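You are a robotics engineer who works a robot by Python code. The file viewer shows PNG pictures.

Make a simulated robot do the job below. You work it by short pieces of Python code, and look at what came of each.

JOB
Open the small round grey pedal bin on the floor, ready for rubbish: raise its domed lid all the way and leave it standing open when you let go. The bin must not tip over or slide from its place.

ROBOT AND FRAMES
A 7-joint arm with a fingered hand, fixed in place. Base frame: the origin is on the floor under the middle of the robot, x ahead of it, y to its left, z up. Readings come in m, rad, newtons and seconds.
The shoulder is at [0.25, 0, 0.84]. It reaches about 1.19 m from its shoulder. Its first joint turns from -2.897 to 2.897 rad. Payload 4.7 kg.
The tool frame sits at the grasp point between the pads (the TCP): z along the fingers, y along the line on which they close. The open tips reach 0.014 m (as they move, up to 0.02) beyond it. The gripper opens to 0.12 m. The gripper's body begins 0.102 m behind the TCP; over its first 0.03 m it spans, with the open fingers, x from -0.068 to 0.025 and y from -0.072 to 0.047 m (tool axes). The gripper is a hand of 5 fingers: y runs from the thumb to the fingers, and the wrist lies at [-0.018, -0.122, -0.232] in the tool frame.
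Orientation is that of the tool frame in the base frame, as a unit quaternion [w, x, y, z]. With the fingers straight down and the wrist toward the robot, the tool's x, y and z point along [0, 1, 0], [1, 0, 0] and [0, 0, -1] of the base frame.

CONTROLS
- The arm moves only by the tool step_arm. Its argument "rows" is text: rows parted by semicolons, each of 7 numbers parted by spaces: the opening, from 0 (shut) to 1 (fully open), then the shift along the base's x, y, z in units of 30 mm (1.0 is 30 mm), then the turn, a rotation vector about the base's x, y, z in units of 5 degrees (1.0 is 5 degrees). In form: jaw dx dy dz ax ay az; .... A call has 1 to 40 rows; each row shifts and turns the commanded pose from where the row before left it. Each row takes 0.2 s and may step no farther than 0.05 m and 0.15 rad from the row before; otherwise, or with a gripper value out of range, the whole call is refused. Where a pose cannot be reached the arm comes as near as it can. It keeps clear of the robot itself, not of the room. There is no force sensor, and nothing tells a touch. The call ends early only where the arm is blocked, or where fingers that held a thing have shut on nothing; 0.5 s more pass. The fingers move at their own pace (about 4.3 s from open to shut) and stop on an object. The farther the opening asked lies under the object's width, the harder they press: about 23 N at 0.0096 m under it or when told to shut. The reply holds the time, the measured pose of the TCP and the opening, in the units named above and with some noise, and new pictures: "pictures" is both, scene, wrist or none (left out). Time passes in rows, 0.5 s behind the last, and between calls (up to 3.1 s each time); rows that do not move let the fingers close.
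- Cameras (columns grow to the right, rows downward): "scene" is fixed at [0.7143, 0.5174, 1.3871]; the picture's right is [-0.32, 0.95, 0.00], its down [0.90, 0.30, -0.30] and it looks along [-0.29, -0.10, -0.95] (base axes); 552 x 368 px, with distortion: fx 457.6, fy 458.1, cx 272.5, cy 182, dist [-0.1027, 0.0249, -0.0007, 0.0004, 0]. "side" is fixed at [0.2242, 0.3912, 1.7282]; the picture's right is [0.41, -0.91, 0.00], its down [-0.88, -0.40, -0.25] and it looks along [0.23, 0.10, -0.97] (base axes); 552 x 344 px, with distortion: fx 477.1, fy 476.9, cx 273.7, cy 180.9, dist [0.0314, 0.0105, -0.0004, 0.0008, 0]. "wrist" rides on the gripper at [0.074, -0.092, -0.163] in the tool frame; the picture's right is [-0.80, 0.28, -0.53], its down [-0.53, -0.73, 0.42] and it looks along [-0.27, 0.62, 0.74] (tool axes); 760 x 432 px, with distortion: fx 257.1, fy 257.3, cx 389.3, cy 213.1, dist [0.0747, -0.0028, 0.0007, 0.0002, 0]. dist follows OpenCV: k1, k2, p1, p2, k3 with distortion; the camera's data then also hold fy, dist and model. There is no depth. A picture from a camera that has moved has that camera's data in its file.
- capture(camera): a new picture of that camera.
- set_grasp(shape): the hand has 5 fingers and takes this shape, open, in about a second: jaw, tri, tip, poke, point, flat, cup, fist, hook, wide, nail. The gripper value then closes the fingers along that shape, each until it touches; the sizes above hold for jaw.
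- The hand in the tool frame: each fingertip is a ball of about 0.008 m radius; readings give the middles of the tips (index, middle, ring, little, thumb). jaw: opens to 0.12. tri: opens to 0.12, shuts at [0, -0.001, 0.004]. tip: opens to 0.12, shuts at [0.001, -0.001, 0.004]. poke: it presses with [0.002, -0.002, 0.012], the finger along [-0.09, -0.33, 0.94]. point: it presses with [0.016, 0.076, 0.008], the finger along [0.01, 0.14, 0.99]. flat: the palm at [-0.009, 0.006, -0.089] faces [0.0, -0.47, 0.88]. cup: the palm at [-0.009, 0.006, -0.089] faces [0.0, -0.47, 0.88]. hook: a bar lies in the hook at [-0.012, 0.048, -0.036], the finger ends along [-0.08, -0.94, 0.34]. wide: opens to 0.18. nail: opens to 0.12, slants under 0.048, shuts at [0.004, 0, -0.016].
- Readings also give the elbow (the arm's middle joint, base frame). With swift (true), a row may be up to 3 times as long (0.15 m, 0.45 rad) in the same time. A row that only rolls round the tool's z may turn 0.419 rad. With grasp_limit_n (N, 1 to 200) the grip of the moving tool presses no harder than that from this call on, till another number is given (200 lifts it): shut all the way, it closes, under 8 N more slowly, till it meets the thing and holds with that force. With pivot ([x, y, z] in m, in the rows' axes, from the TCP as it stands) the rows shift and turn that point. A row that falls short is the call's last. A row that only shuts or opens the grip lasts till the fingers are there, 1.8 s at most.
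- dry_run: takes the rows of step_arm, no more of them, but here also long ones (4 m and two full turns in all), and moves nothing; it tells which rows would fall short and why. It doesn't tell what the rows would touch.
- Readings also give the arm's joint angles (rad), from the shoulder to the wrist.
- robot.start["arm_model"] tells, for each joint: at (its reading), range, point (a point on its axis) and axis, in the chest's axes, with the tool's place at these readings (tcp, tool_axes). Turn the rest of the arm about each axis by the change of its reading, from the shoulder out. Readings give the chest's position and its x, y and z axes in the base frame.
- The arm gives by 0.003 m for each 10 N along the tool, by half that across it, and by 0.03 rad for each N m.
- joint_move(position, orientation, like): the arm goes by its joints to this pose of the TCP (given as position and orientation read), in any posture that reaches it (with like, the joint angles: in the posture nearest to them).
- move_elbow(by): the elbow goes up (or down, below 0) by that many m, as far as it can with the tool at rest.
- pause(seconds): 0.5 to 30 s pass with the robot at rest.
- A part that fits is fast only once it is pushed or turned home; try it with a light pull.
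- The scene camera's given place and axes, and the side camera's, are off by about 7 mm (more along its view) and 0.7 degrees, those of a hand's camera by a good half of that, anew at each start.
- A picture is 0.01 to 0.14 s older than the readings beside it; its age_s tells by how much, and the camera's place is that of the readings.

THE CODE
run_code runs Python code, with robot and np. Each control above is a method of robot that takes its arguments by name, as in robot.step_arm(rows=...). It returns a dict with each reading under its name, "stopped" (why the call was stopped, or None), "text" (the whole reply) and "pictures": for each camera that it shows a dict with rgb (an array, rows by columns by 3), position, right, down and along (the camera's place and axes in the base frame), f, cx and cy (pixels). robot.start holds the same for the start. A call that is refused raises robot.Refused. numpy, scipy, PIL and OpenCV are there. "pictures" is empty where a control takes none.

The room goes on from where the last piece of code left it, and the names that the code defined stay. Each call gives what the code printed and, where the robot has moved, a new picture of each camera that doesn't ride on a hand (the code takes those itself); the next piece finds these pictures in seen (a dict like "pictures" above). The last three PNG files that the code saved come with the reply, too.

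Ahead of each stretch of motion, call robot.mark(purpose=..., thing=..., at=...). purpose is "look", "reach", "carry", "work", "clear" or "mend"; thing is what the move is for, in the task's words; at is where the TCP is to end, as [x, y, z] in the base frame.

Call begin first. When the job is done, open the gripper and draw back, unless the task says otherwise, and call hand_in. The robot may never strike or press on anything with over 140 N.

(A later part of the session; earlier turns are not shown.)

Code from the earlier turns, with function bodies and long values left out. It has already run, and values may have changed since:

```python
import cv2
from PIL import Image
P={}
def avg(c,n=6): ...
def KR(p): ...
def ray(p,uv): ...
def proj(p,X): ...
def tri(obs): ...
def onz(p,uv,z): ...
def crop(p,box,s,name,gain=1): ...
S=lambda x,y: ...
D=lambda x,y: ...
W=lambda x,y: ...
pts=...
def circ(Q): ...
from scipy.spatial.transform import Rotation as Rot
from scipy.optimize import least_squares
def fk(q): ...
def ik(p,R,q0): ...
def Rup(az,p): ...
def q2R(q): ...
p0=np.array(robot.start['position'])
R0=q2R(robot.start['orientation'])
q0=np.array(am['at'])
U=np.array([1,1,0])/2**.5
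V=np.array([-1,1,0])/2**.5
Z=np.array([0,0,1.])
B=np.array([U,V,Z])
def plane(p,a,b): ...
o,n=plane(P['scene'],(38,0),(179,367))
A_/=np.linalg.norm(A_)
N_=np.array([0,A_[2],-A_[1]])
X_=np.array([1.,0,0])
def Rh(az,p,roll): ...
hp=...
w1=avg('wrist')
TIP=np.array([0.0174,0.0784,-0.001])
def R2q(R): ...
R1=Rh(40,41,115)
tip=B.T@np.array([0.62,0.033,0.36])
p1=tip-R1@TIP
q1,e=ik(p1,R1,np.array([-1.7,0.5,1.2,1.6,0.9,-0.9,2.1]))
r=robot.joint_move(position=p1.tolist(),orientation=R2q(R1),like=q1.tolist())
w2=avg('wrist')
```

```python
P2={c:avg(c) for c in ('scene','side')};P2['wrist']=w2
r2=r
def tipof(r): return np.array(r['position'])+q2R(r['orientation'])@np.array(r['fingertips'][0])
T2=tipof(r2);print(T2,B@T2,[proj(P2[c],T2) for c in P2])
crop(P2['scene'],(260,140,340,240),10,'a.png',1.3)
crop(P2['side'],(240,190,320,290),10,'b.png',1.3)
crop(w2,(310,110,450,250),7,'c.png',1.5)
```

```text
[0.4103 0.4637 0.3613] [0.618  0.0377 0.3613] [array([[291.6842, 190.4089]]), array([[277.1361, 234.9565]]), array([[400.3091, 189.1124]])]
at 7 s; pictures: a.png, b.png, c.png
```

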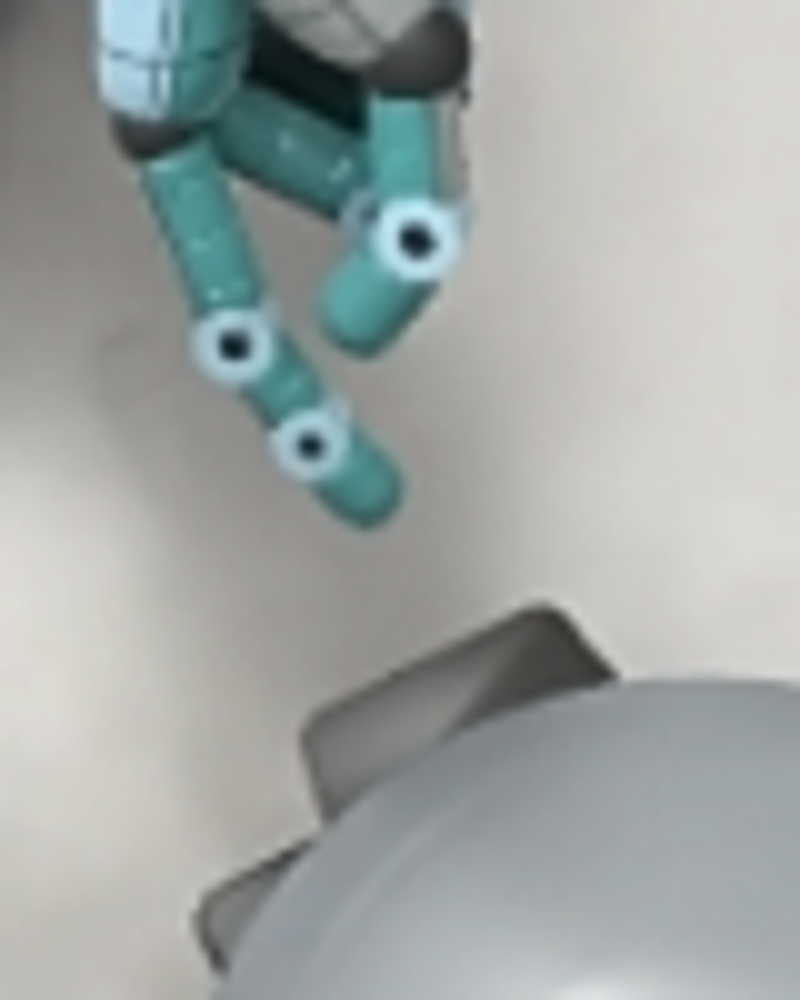

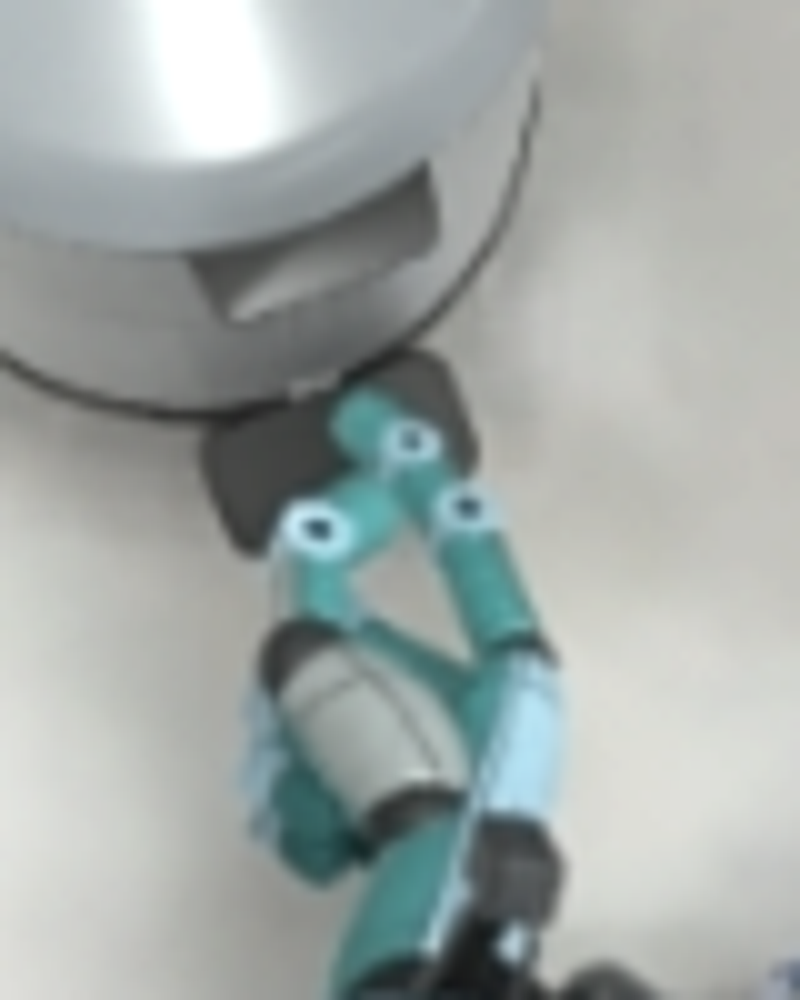

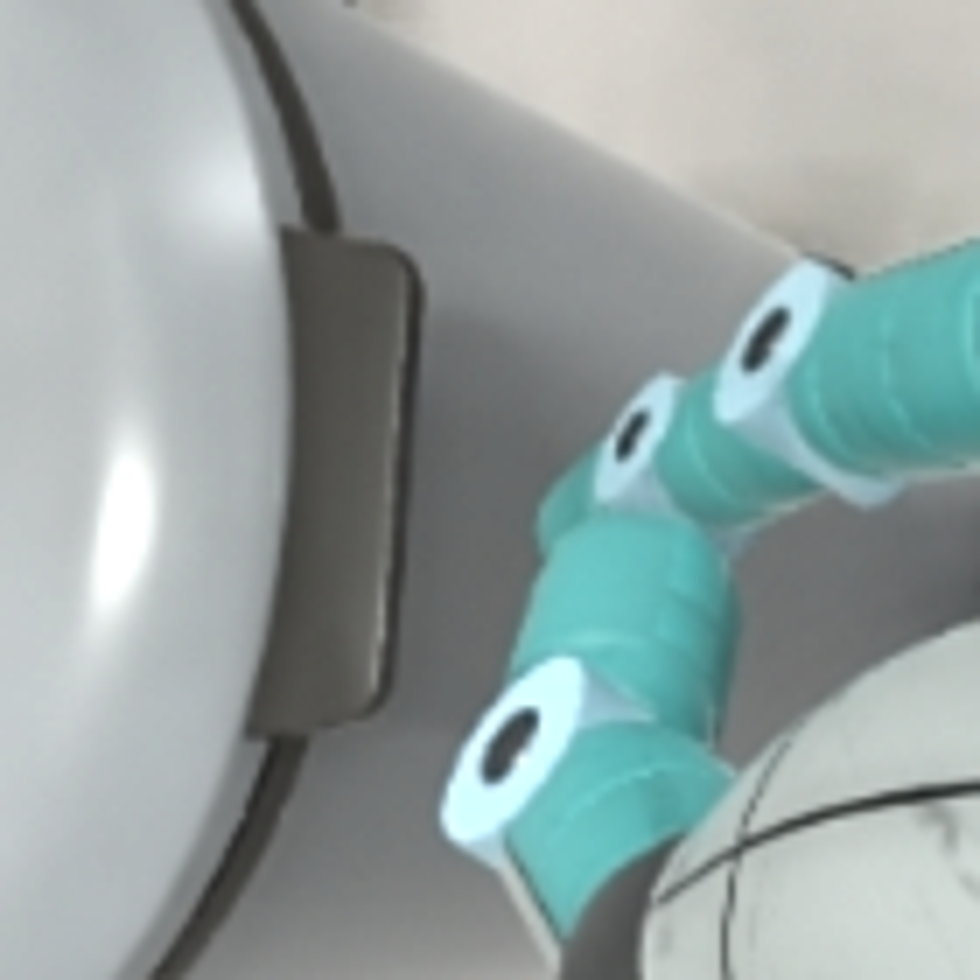

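```python
P['scene']['n']=P2['scene']['n']=0;P['side']['n']=P2['side']['n']=1;P['wrist']['n']=w1['n']=w2['n']=2
S2=lambda x,y:(P['scene'],(260+x/10-.5,140+y/10-.5))
D2=lambda x,y:(P['side'],(240+x/10-.5,190+y/10-.5))
W2=lambda x,y:(w2,(310+x/7-.5,110+y/7-.5))
W2f=lambda x,y:(w2,(x/2-.5,y/2-.5))
S4=lambda x,y:(P['scene'],(x/4-.5,y/4-.5));D4=lambda x,y:(P['side'],(280+x/4-.5,100+y/4-.5));W3=lambda x,y:(P['wrist'],(130+x/3-.5,100+y/3-.5))
O={k:list(v) for k,v in pts.items()}
O['tabL'].append(W2(380,713));O['tabR'].append(W2(414,250));O['tabLroot'].append(W2(246,738));O['tabRroot'].append(W2(281,226))
O['dip']=[S2(310,445),D2(411,440),W2(631,435)]
O['pip']=[S2(234,345),D2(467,507),W2(765,340)]
O['thip']=[S2(416,240),D2(317,527),W2(510,746)]
O['leg']=[D4(212,187),W3(383,294),W2f(757,143)]
O['leg2']=[S4(680,870),W3(489,684)]
ft0=np.array(robot.start['fingertips'])@R0.T+p0
ft2=np.array(r2['fingertips'])@q2R(r2['orientation']).T+np.array(r2['position'])
known=[(ft2[0],S2(366,492),.5),(ft2[0],D2(360,418),.5),(ft2[0],W2(590,528),1.5),(ft2[4],S2(360,318),.7),
       (ft0[0],S4(493,498),.7),(ft0[4],S4(620,198),1),(ft0[0],W3(807,298),1.5),(ft0[4],W3(660,852),3),(ft0[1],W3(862,334),1.5),(ft0[2],W3(920,358),1.5)]
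def corr(p,c):
    c=c[p['n']];q=dict(p);R=np.array([p['right'],p['down'],p['along']])
    q['position']=p['position']+R.T@c[:3];R=Rot.from_rotvec(c[3:]).as_matrix()@R
    q['right'],q['down'],q['along']=R;return q
names=list(O)
def res(x):
    c=x[:18].reshape(3,6);X=x[18:].reshape(-1,3);e=[]
    for k,Xk in zip(names,X):
        for p,uv in O[k]: e+=list((proj(corr(p,c),Xk)[0]-uv)/0.5)
        if k.startswith('leg'): e.append(Xk[2]/0.002)
    for Xk,(p,uv),s in known: e+=list((proj(corr(p,c),Xk)[0]-uv)/s)
    e+=list((c/np.array([[.005,.005,.008,.008,.008,.008]]*2+[[.003,.003,.004,.005,.005,.005]])).ravel())
    return np.array(e)
s=least_squares(res,np.r_[np.zeros(18),np.ravel([tri(O[k])[0] for k in names])],loss='soft_l1',x_scale=0.01)
C=s.x[:18].reshape(3,6);print(C,np.abs(s.fun).max(),s.fun.std())
XX=dict(zip(names,s.x[18:].reshape(-1,3)))
for k in names: print(k,B@XX[k])
cz=lambda o,z:onz(corr(o[0],C),o[1],z)
for z in (0.375,0.38,0.385):
    for Q in ([cz(S(*q),z) for q in [(430,136),(600,184),(720,310),(763,480),(735,620),(103,460),(135,315),(240,742),(440,799)]],
      [cz(D(*q),z) for q in [(118,360),(160,218),(380,114),(520,160),(618,350),(580,490),(340,601),(200,540)]]):
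        print(z,circ(np.array(Q)@B.T))
print('ring',circ(np.array([cz(D(*q),0.005) for q in [(192,562),(230,635),(290,683),(350,702),(540,645),(580,580),(594,510)]])@B.T))
print('skirt',[B@cz(W2f(*q),0) for q in [(726,130),(696,530),(671,860)]])
# body silhouette lines in the hand camera
for a,b in [((690,205),(840,290)),((660,529),(775,510))]:
    o,n=plane(corr(w2,C),W2f(*a)[1],W2f(*b)[1]);print('sil',B@n,[(B.T@np.array([0.805,0.03,z])-o)@n for z in (0.05,0.35)])
```

```text
[[ 0.0035  0.0009 -0.0044  0.0038  0.0131  0.0076]
 [ 0.0013  0.0048 -0.0002  0.0029  0.      0.011 ]
 [ 0.0025  0.0031  0.0033  0.0026 -0.0001  0.0055]] 23.096178717571433 2.2045831995816947
tabL [0.659  0.0653 0.3568]
tabR [ 0.6601 -0.0019  0.3566]
tabLroot [0.6846 0.071  0.3574]
tabRroot [ 0.685  -0.0066  0.3578]
hingeL [0.9278 0.0689 0.3619]
hingeR [ 0.9279 -0.0006  0.3631]
pedR [ 0.6307 -0.0162  0.0441]
pedL [0.63   0.0787 0.0431]
dip [0.607  0.0285 0.3775]
pip [0.582  0.0214 0.3927]
thip [0.5873 0.0649 0.4248]
leg [ 0.9034 -0.298   0.0003]
leg2 [ 0.4373 -0.2995  0.0003]
0.375 (array([0.8062, 0.0308]), np.float64(0.12300401048348235))
0.375 (array([0.7996, 0.0339]), np.float64(0.12377241352716759))
0.38 (array([0.8066, 0.0299]), np.float64(0.12239868224613648))
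0.38 (array([0.7983, 0.0342]), np.float64(0.1233147149707276))
0.385 (array([0.8069, 0.0291]), np.float64(0.12179335400879512))
0.385 (array([0.7969, 0.0345]), np.float64(0.12285701641428462))
ring (array([0.8049, 0.0311]), np.float64(0.1262078342730295))
skirt [array([ 0.9992, -0.3352,  0.    ]), array([0.9967, 0.2332, 0.    ]), array([0.9869, 0.6878, 0.    ])]
sil [0.4722 0.8815 0.0039] [np.float64(0.12001722748631849), np.float64(0.12118005298155496)]
sil [-0.2958  0.9552  0.0119] [np.float64(-0.12685830325051284), np.float64(-0.12327549456261877)]
at 7 s; pictures: none, as the robot has not moved
```

```python
def report():
    for k in names: print(k,B@XX[k],[(proj(corr(p,C),XX[k])[0]-uv).round(1).tolist() for p,uv in O[k]])
    for Xk,(p,uv),_ in known: print(p['n'],(proj(corr(p,C),Xk)[0]-uv).round(1))
report()
crop(w2,(340,30,420,90),10,'c.png',1.8)
```

```text
tabL [0.659  0.0653 0.3568] [[-0.4, 0.1], [0.3, -0.3], [-0.0, -0.0], [0.0, 0.2]]
tabR [ 0.6601 -0.0019  0.3566] [[0.1, 0.2], [-0.2, -0.0], [0.1, 0.6], [-0.2, -0.0]]
tabLroot [0.6846 0.071  0.3574] [[0.3, -0.2], [-0.6, 0.0], [0.3, 0.2], [-0.1, 0.1]]
tabRroot [ 0.685  -0.0066  0.3578] [[-0.1, -0.2], [0.2, -0.2], [0.0, -0.1], [0.0, 0.1]]
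hingeL [0.9278 0.0689 0.3619] [[-0.3, 0.2], [0.2, -0.0], [-0.2, 0.1]]
hingeR [ 0.9279 -0.0006  0.3631] [[0.4, -0.0], [0.1, 0.2], [0.1, -0.1]]
pedR [ 0.6307 -0.0162  0.0441] [[-0.5, 0.2], [0.2, -0.0], [-0.4, 0.0]]
pedL [0.63   0.0787 0.0431] [[-0.0, 0.0], [0.0, -0.0]]
dip [0.607  0.0285 0.3775] [[0.1, 0.0], [-0.0, 0.0], [0.0, -0.0]]
pip [0.582  0.0214 0.3927] [[0.2, 0.0], [-0.0, 0.0], [0.0, -0.1]]
thip [0.5873 0.0649 0.4248] [[0.7, -0.1], [-0.3, 0.2], [0.0, -0.2]]
leg [ 0.9034 -0.298   0.0003] [[-0.6, -0.4], [-0.3, -0.2], [11.5, -0.4]]
leg2 [ 0.4373 -0.2995  0.0003] [[-0.1, 0.2], [-0.1, 0.1]]
0 [-0.1 -0.3]
1 [0.6 0.6]
2 [ 4.1 -0.2]
0 [-1.  -0.3]
0 [-0.   0.3]
0 [0.1 0.1]
2 [0.9 0.4]
2 [ -0.2 -14.8]
2 [-1.3  0.2]
2 [-1.1  1. ]
at 7 s; pictures: c.png
```

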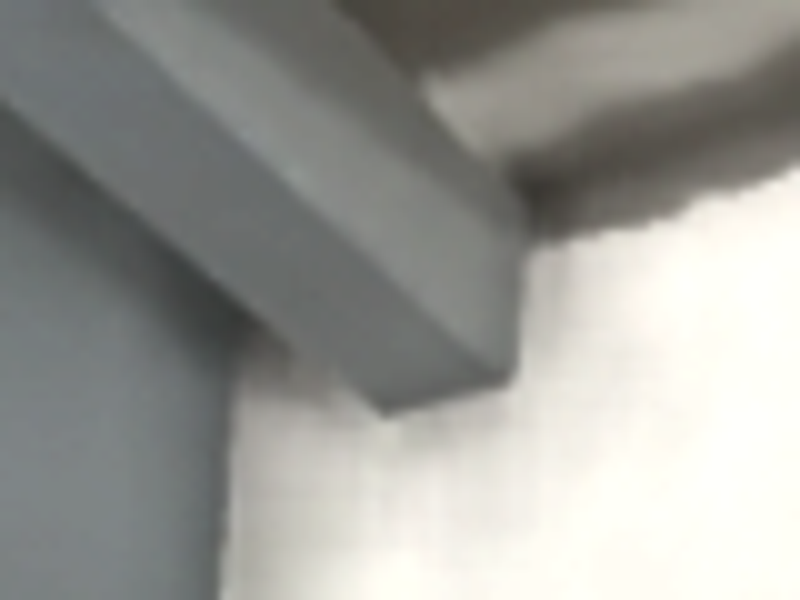

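```python
O['leg'][2]=(w2,(340+51.4-.5,30+38.2-.5))
known=[k for i,k in enumerate(known) if i not in (2,7)]
s=least_squares(res,s.x,loss='soft_l1',x_scale=0.01)
C=s.x[:18].reshape(3,6);XX=dict(zip(names,s.x[18:].reshape(-1,3)));print(C);report()
print('lid front edge',B@cz(W2(290,480),XX['tabL'][2]),'tab front',B@cz(W2(397,480),XX['tabL'][2]))
o,d=ray(corr(w2,C),W2(409,480)[1]);uf=(B@cz(W2(397,480),XX['tabL'][2]))[0];print('tab under edge',B@(o+d*(uf-o@U)/(d@U)))
for z in (0.36,0.365):
    for Q in ([cz(S(*q),z) for q in [(430,136),(600,184),(720,310),(763,480),(735,620),(103,460),(135,315),(240,742),(440,799)]],
      [cz(D(*q),z) for q in [(118,360),(160,218),(380,114),(520,160),(618,350),(580,490),(340,601),(200,540)]]):
        print(z,circ(np.array(Q)@B.T))
print((ft2@B.T))
```

```text
[[ 0.0013  0.004  -0.0034  0.0002  0.0109  0.0036]
 [ 0.001   0.0007  0.0015  0.0063 -0.0008  0.0049]
 [ 0.0018  0.0014  0.0028  0.0101 -0.0016  0.0029]]
tabL [0.6588 0.0655 0.3577] [[-0.3, -0.0], [0.2, -0.3], [-0.0, -0.0], [0.0, 0.2]]
tabR [ 0.6596 -0.0016  0.3573] [[0.2, 0.1], [-0.3, -0.1], [0.1, 0.5], [-0.1, -0.1]]
tabLroot [0.6844 0.0712 0.3581] [[0.5, -0.2], [-0.7, 0.0], [0.2, 0.2], [-0.1, -0.1]]
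tabRroot [ 0.6845 -0.0063  0.3583] [[0.1, -0.2], [0.0, -0.2], [-0.1, -0.2], [0.2, -0.1]]
hingeL [0.9271 0.0673 0.3617] [[-0.4, 0.3], [0.1, 0.0], [-0.2, 0.0]]
hingeR [ 0.9269 -0.002   0.3627] [[0.2, -0.0], [0.0, 0.2], [0.1, -0.1]]
pedR [ 0.6289 -0.0151  0.0441] [[-0.5, 0.2], [0.1, 0.1], [-0.3, -0.0]]
pedL [0.6284 0.0796 0.0456] [[-0.0, 0.1], [0.0, -0.1]]
dip [0.6067 0.0286 0.3786] [[0.1, -0.0], [0.0, -0.0], [0.0, -0.0]]
pip [0.5817 0.0214 0.3939] [[0.1, -0.0], [0.1, -0.1], [0.0, -0.0]]
thip [0.5872 0.0645 0.4259] [[0.5, -0.1], [-0.1, 0.1], [0.0, -0.1]]
leg [ 0.8975 -0.2991  0.0003] [[-0.2, -0.1], [0.2, 0.0], [0.1, 0.1]]
leg2 [ 0.4338 -0.2971  0.    ] [[-0.1, 0.0], [-0.1, -0.0]]
0 [-0.1 -0.1]
1 [0.6 0.5]
0 [-1.1 -0.1]
0 [-0.   0.4]
0 [-0.1  0.2]
2 [1.2 0.3]
2 [-1.  0.]
2 [-0.8  0.6]
lid front edge [0.6797 0.0317 0.3577] tab front [0.659  0.0315 0.3577]
tab under edge [0.659  0.0312 0.3549]
0.36 (array([0.8045, 0.0326]), np.float64(0.12470183018938949))
0.36 (array([0.803 , 0.0321]), np.float64(0.12492601142954372))
0.365 (array([0.8049, 0.0318]), np.float64(0.12409595800706799))
0.365 (array([0.8016, 0.0324]), np.float64(0.12446892680856733))
[[0.618  0.0377 0.3613]
 [0.5348 0.0792 0.4189]
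 [0.5178 0.0861 0.409 ]
 [0.5051 0.0903 0.4022]
 [0.5889 0.0469 0.3995]]
at 7 s; pictures: none, as the robot has not moved
```

```python
TIP=np.array(r2['fingertips'][0])
cur=B@tipof(r2)
def mkrows(path,start):
    out=[];a=np.array(start,float)
    for b in path:
        d=B.T@(np.array(b)-a)/0.03;out.append('1 %.4f %.4f %.4f 0 0 0'%tuple(d));a=np.array(b)
    return '; '.join(out)
def tcp(t): return (B.T@np.array(t)-R1@TIP).round(3).tolist()
H=np.array([0.925,0.034,0.357])
def arc(th,a,b):
    t=np.radians(th);return H+a*np.array([-np.cos(t),0,np.sin(t)])+b*np.array([-np.sin(t),0,-np.cos(t)])
goal=np.array([0.6685,0.035,0.329]);mid=np.array([0.638,0.036,0.331])
ss=(1-np.cos(np.linspace(0,np.pi,8)[1:]))/2
path=[(1-t)**2*cur+2*t*(1-t)*mid+t*t*goal for t in ss]
print(robot.dry_run(rows=mkrows(path+[arc(t,0.254,0.012) for t in range(0,106,5)],cur))['text'])
robot.mark(purpose='reach',thing='tab of the pedal bin lid',at=tcp(goal))
r=robot.step_arm(rows=mkrows(path,cur));cur=goal;print(r['text'],B@tipof(r))
w3=avg('wrist');w3['n']=2;crop(w3,(310,100,470,260),6,'c.png',1.5)
crop(avg('scene'),(260,160,400,330),6,'a.png',1.3)
```

```text
every row is in reach
fingertips at the last pose, as now bent (base frame): [[0.67, 0.717, 0.605], [0.58, 0.687, 0.663], [0.563, 0.68, 0.654], [0.552, 0.675, 0.646], [0.642, 0.703, 0.644]]
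clock: 9.3
position: [0.3899, 0.5268, 0.3663]
orientation: [-0.497, 0.786, 0.225, 0.293]
finger_gap: 0.1142
shape: point
fingertips: [[0.0159, 0.0734, -0.0006], [-0.0107, -0.0088, -0.0677], [-0.0302, -0.0104, -0.0749], [-0.0439, -0.0112, -0.0809], [0.0215, 0.0369, -0.0327]]
joint angles: [-1.59, 0.588, 1.213, 1.436, 0.831, -0.916, 2.101]
elbow: [0.2425, 0.3618, 0.9487]
joints allow a turn about the tool's z of: [0.698, -5.411]
chest position: [0.2505, 0.0003, 0.8409]
chest axes: [[1.0, 0.0, -0.0001], [0.0, 1.0, -0.0002], [0.0001, 0.0002, 1.0]] [0.669  0.0346 0.3298]
at 9 s; pictures: scene, side, c.png, a.png
```

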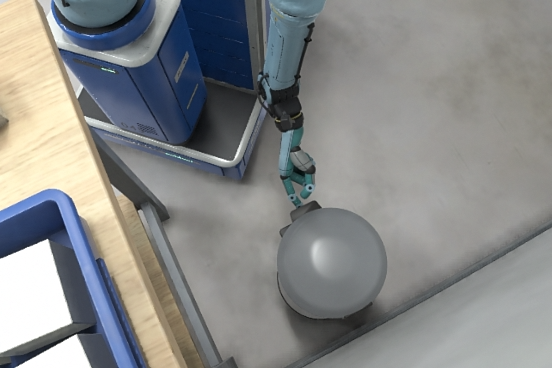

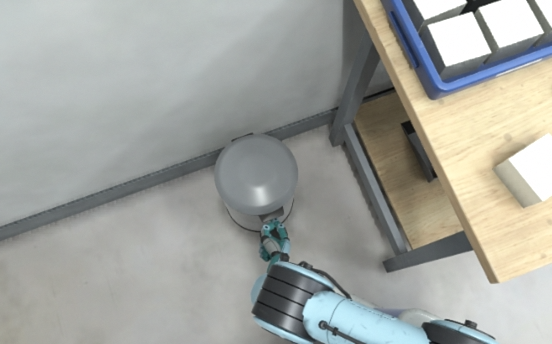

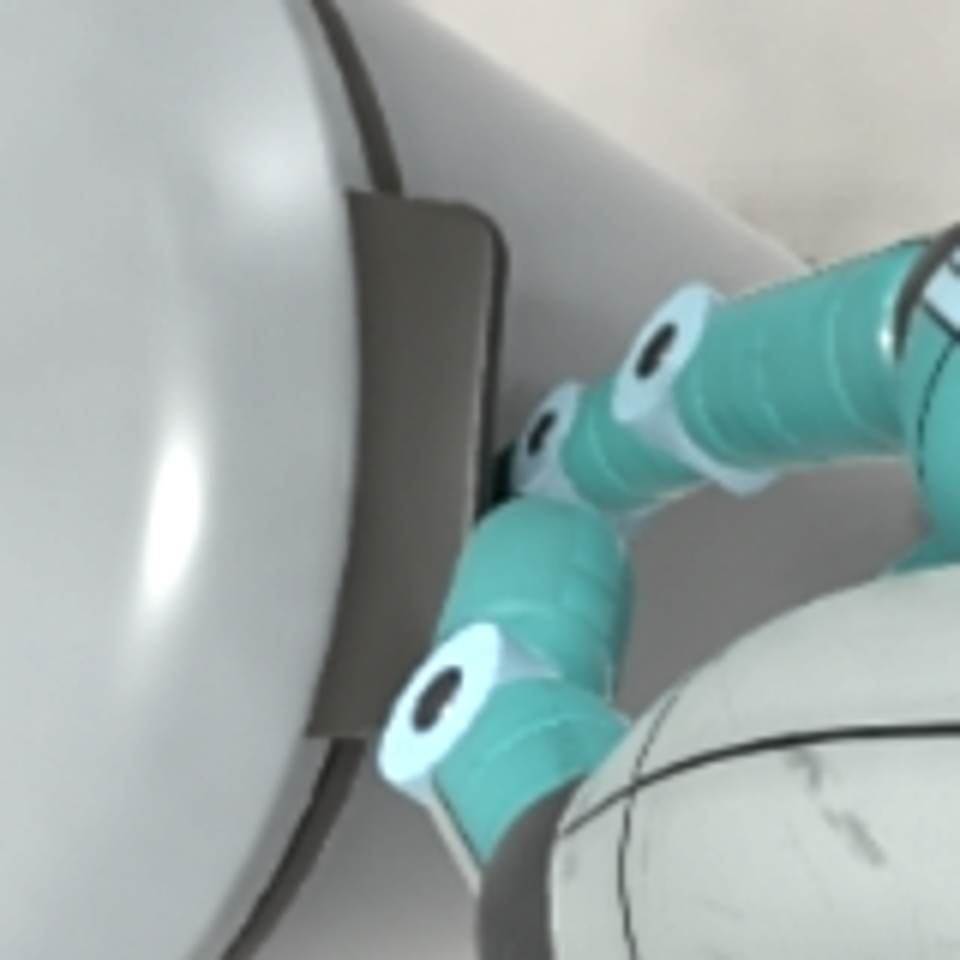

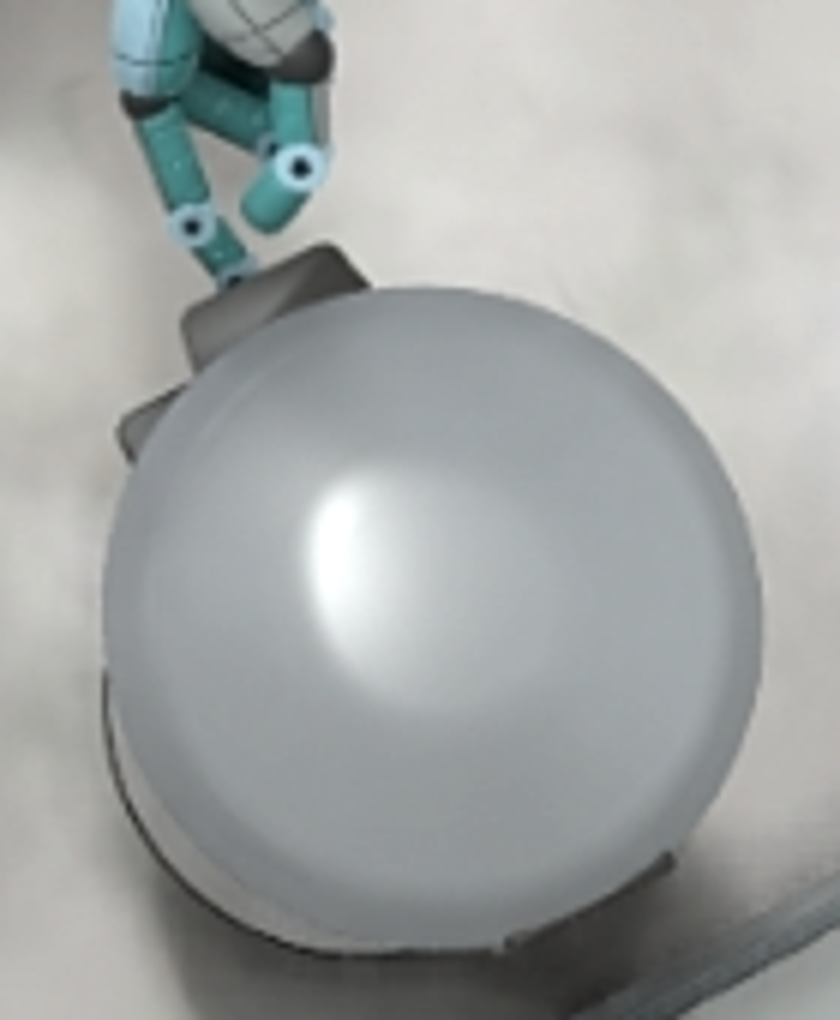

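```python
ths=[0,2,4.5,8,12,16.5,21,26,31,36,41,46,51,56,60.5,64.5,68,70]
path=[arc(t,np.interp(t,[0,4,25],[0.256,0.2555,0.2535]),np.interp(t,[0,30],[0.018,0.012])) for t in ths]
robot.mark(purpose='work',thing='domed lid of the pedal bin',at=tcp(path[-1]))
r=robot.step_arm(rows=mkrows(path,cur));cur=path[-1];print(r['text'],B@tipof(r),cur)
def look():
    global w,sc,sd
    w=avg('wrist');w['n']=2;Image.fromarray(w['rgb']).resize((1520,864),Image.BICUBIC).save('c.png')
    sc=avg('scene');sc['n']=0;crop(sc,(260,188,460,368),6,'a.png',1.3)
    sd=avg('side');sd['n']=1;crop(sd,(165,60,325,260),6,'b.png',1.3)
look()
```

```text
clock: 13.6
position: [0.5027, 0.6405, 0.6265]
orientation: [-0.496, 0.786, 0.224, 0.293]
finger_gap: 0.1142
shape: point
fingertips: [[0.0159, 0.0734, -0.0006], [-0.0107, -0.0088, -0.0677], [-0.0302, -0.0104, -0.0749], [-0.0439, -0.0112, -0.0809], [0.0215, 0.0369, -0.0327]]
joint angles: [-1.353, 0.222, 0.848, 1.691, 0.979, -0.585, 1.583]
elbow: [0.3117, 0.2792, 1.1565]
joints allow a turn about the tool's z of: [3.665, -6.283]
chest position: [0.2505, 0.0003, 0.8409]
chest axes: [[1.0, 0.0, -0.0001], [0.0, 1.0, -0.0002], [0.0001, 0.0002, 1.0]] [0.829  0.0351 0.59  ] [0.827  0.034  0.5911]
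at 14 s; pictures: scene, side, c.png, a.png, b.png
```

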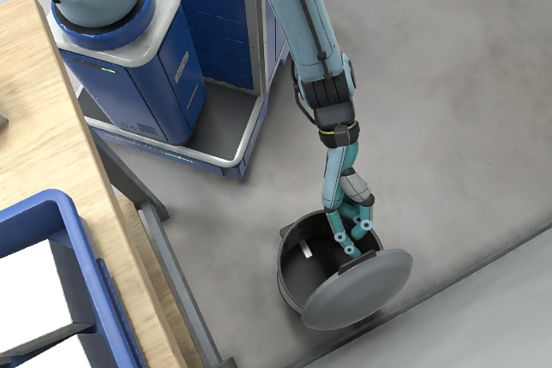

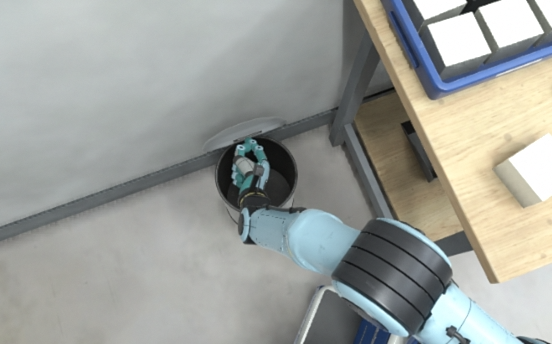

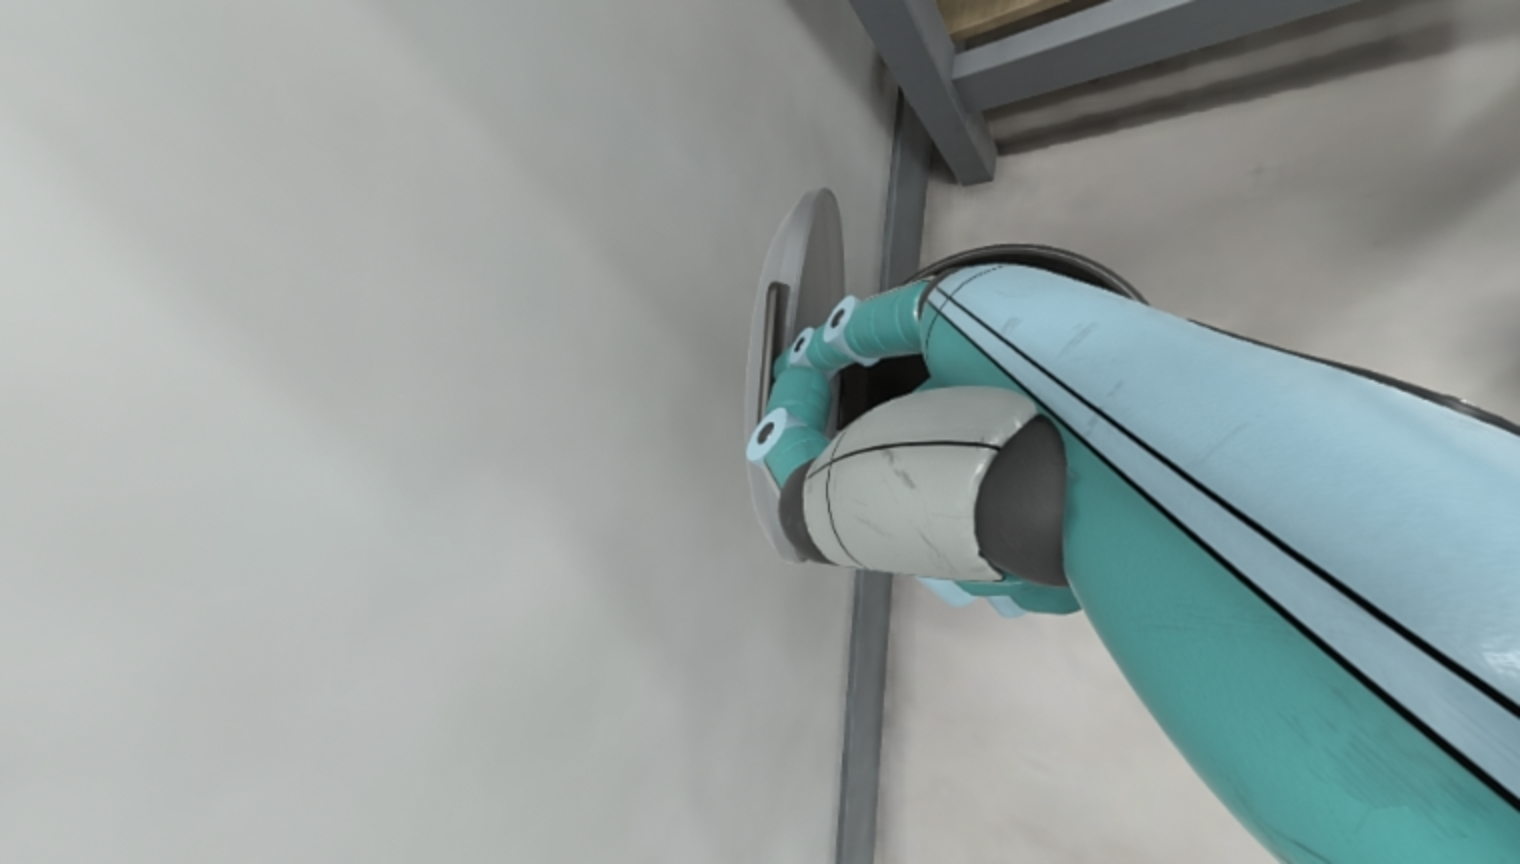

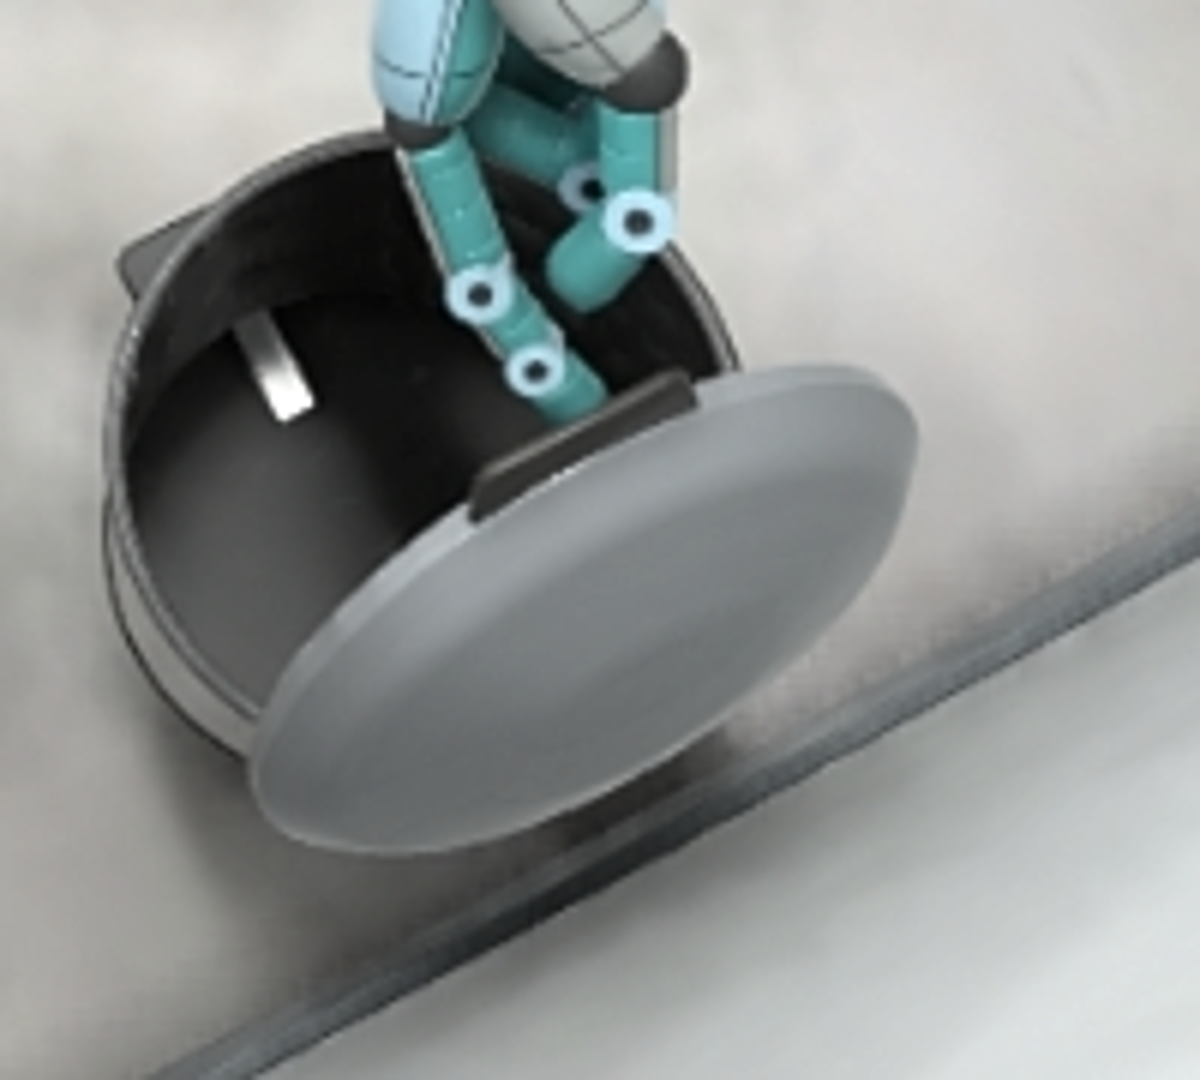

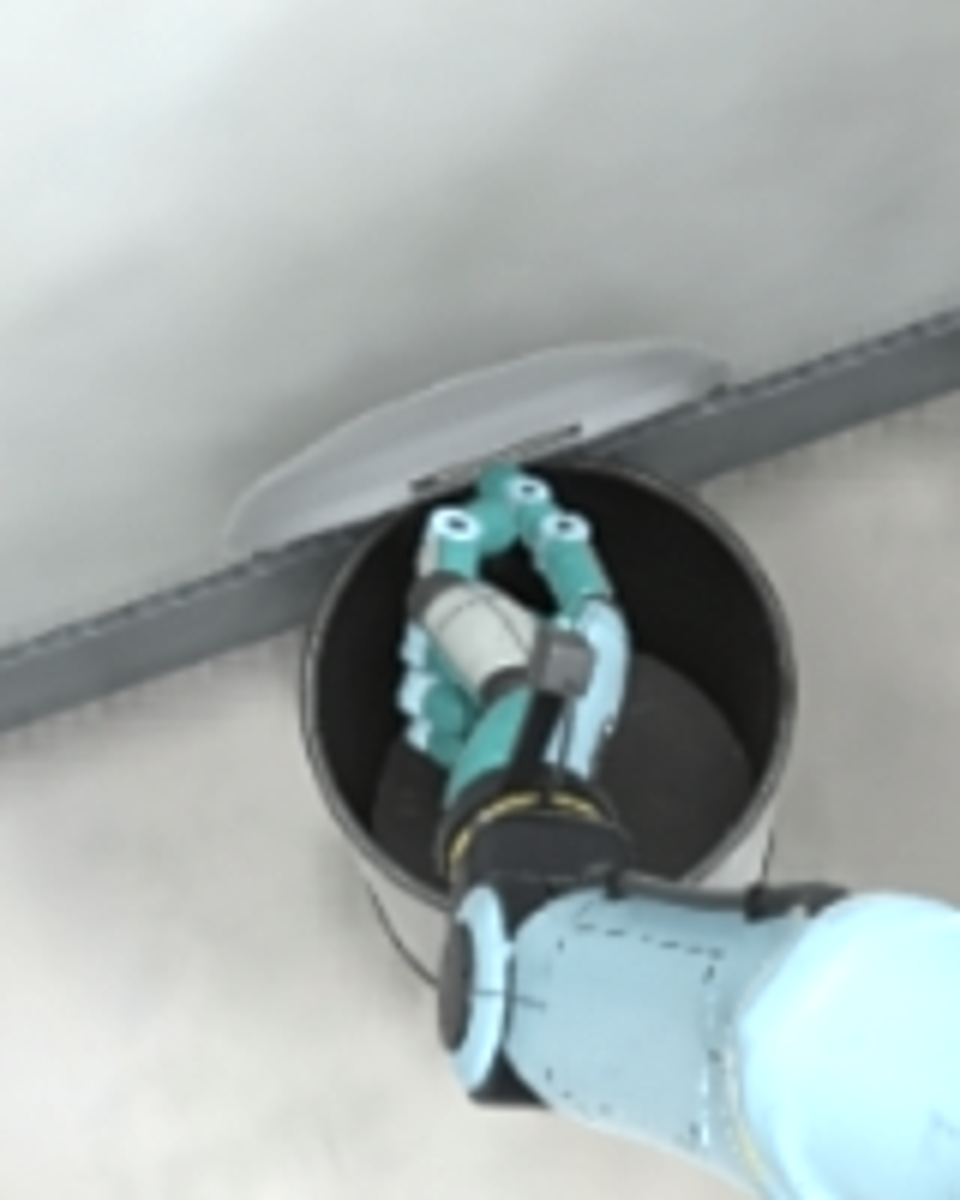

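```python
Sa=lambda x,y:(corr(sc,C),(260+x/6-.5,188+y/6-.5));Db=lambda x,y:(corr(sd,C),(165+x/6-.5,60+y/6-.5));Wc=lambda x,y:(corr(w,C),(x/2-.5,y/2-.5))
X,e=tri([Sa(487,478),Db(575,426),Wc(771,284)]);print(B@X,e, np.linalg.norm((B@X-H)[[0,2]]),np.degrees(np.arctan2(X[2]-H[2],H[0]-X@U)))
print(B@tri([Sa(535,371),Db(528,489),Wc(800,344)])[0]-B@tipof(r),B@(XX['dip']-T2))
sc70,sd70=sc,sd
crop(w,(340,80,460,220),7,'c.png',1.5)
```

```text
[ 0.8369 -0.0009  0.6023] [0.0015, 0.0007, 0.0016] 0.26068610375854107 70.2381678806646
[-0.0123 -0.0089  0.0159] [-0.0113 -0.0091  0.0173]
at 14 s; pictures: c.png
```

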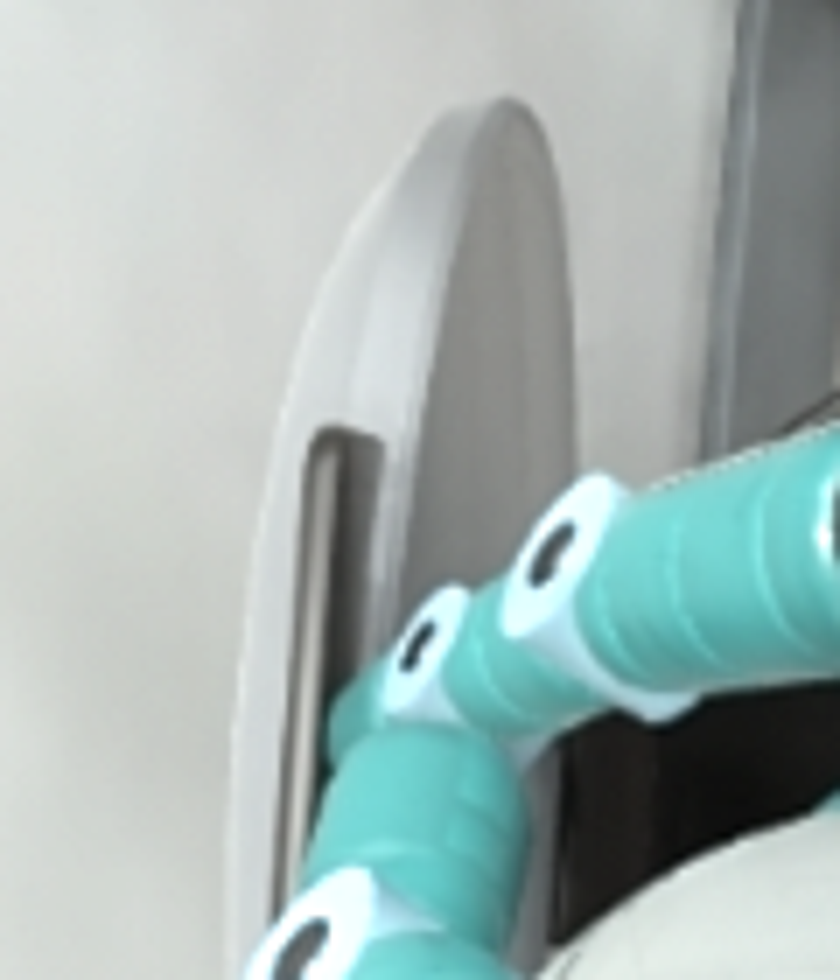

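```python
ths=[72,75,78,81,83.5,85.5,87.5,89]
path=[arc(t,np.interp(t,[70,89],[0.2535,0.2525]),0.012) for t in ths]
robot.mark(purpose='work',thing='domed lid of the pedal bin',at=tcp(path[-1]))
r=robot.step_arm(rows=mkrows(path,cur),pictures='both');cur=path[-1];print(r['text'],B@tipof(r),cur)
early=r['pictures']
look()
```

```text
clock: 15.6
position: [0.559, 0.6964, 0.6468]
orientation: [-0.497, 0.786, 0.225, 0.293]
finger_gap: 0.0001
shape: point
fingertips: [[0.0176, 0.0745, -0.0001], [-0.0107, -0.0088, -0.0677], [-0.0302, -0.0104, -0.0749], [-0.0439, -0.0112, -0.0809], [0.0215, 0.0369, -0.0327]]
joint angles: [-1.274, 0.333, 0.733, 1.578, 1.04, -0.496, 1.428]
elbow: [0.3415, 0.2983, 1.1512]
joints allow a turn about the tool's z of: [3.665, -6.283]
chest position: [0.2505, 0.0004, 0.8409]
chest axes: [[1.0, 0.0, -0.0001], [0.0, 1.0, -0.0002], [0.0001, 0.0002, 1.0]] [0.91   0.0335 0.6105] [0.9086 0.034  0.6093]
at 16 s; pictures: scene, side, c.png, a.png, b.png
```

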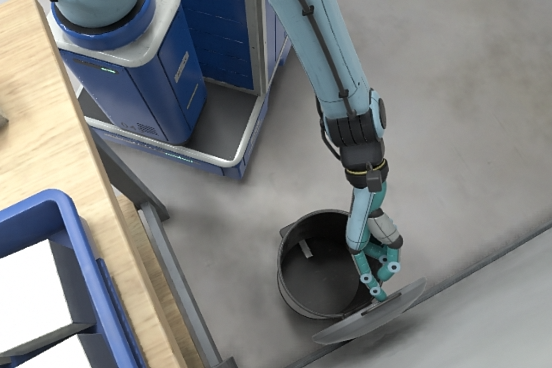

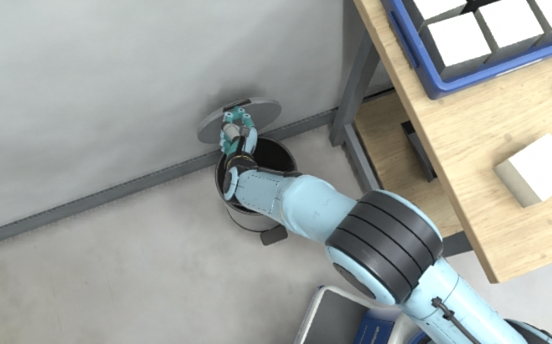

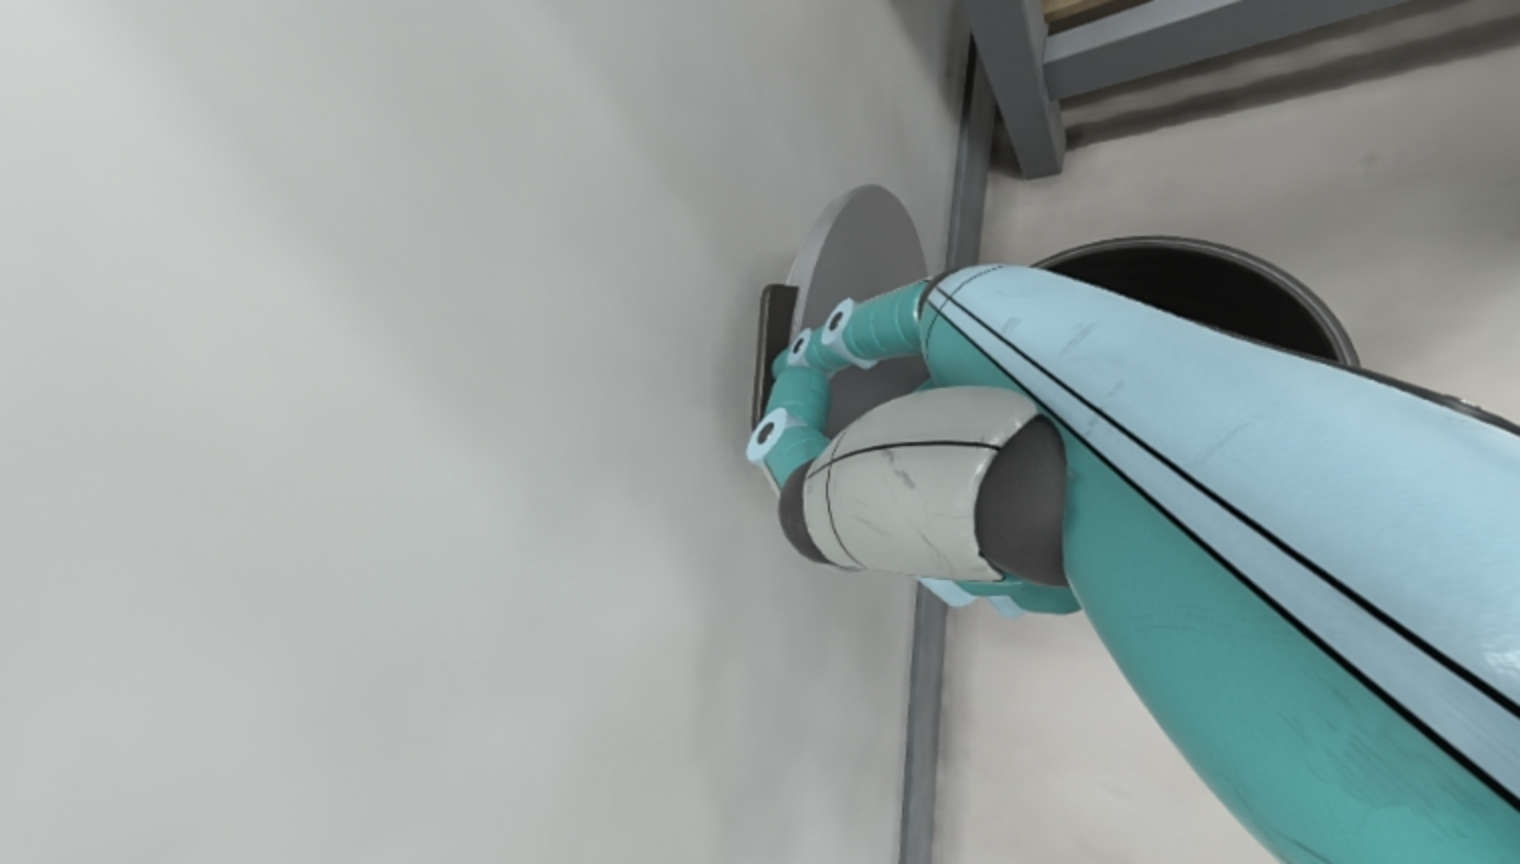

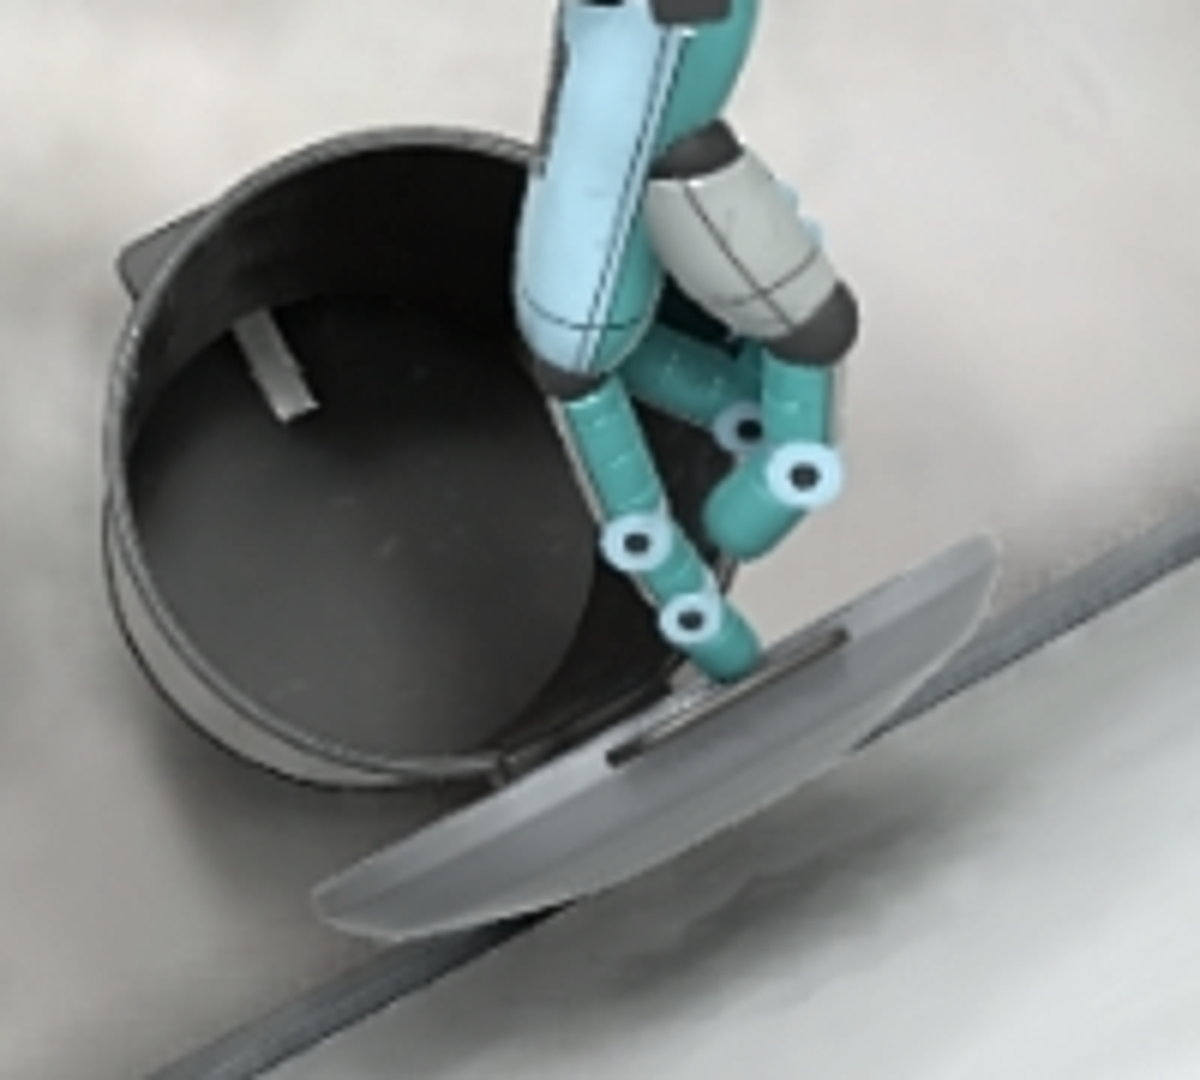

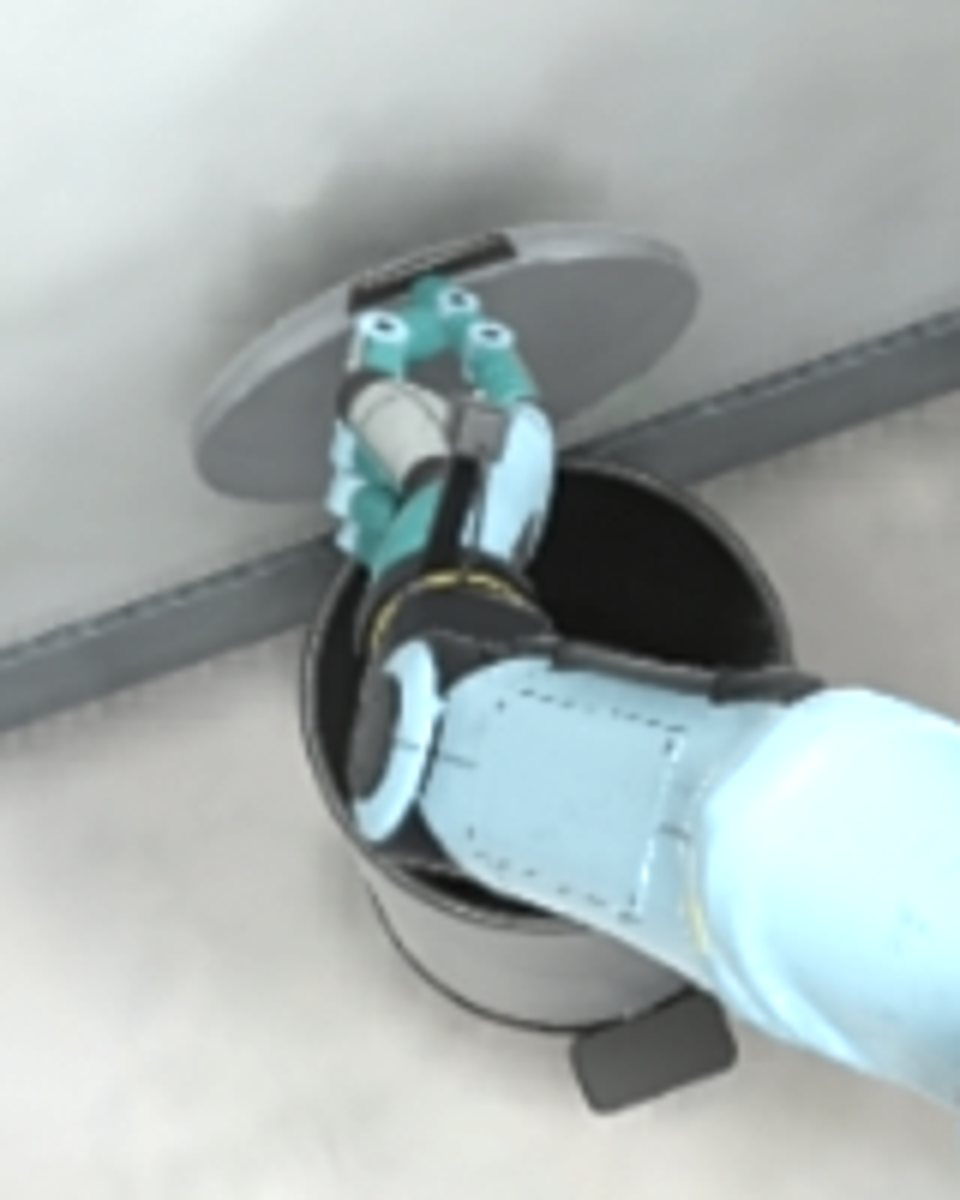

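```python
print('defl',B@R1@(np.array(r['fingertips'][0])-TIP))
def shift(a,b,box):
    x0,y0,x1,y1=box
    A=cv2.cvtColor(a['rgb'],cv2.COLOR_RGB2GRAY).astype(np.float32);Bb=cv2.cvtColor(b['rgb'],cv2.COLOR_RGB2GRAY).astype(np.float32)
    M=np.array([[1,0,x0],[0,1,y0]],np.float32)
    cc,M=cv2.findTransformECC(A[y0:y1,x0:x1].copy(),Bb,M,cv2.MOTION_TRANSLATION,(3,100,1e-6),None,1)
    return (M[:,2]-[x0,y0]).round(2),round(cc,3)
print('rim',shift(sc70,sc,(274,205,320,275)),'pedal',shift(P['side'],sd,(258,227,292,248)))
def ang(X): return (B@X).round(4),round(np.linalg.norm((B@X-H)[[0,2]]),4),round(np.degrees(np.arctan2(X[2]-H[2],H[0]-X@U)),1)
X,e=tri([Sa(632,748),Db(498,233),Wc(765,286)]);print(ang(X),e)
sc89,sd89,w89=sc,sd,w
crop(w,(350,110,450,220),9,'c.png',1.7)
print(early.keys())
print('lid drift',shift(early['scene'],sc,(310,322,350,348)))
```

```text
defl [ 0.0015 -0.0014  0.0003]
rim (array([-0.02,  0.12]), 0.967) pedal (array([ 0.12, -0.01]), 0.981)
(array([ 0.9214, -0.0008,  0.6211]), np.float64(0.2641), np.float64(89.2)) [0.0017, 0.0022, 0.0007]
dict_keys(['scene', 'wrist'])
lid drift (array([ 0.01, -0.02]), 0.999)
at 16 s; pictures: c.png
```

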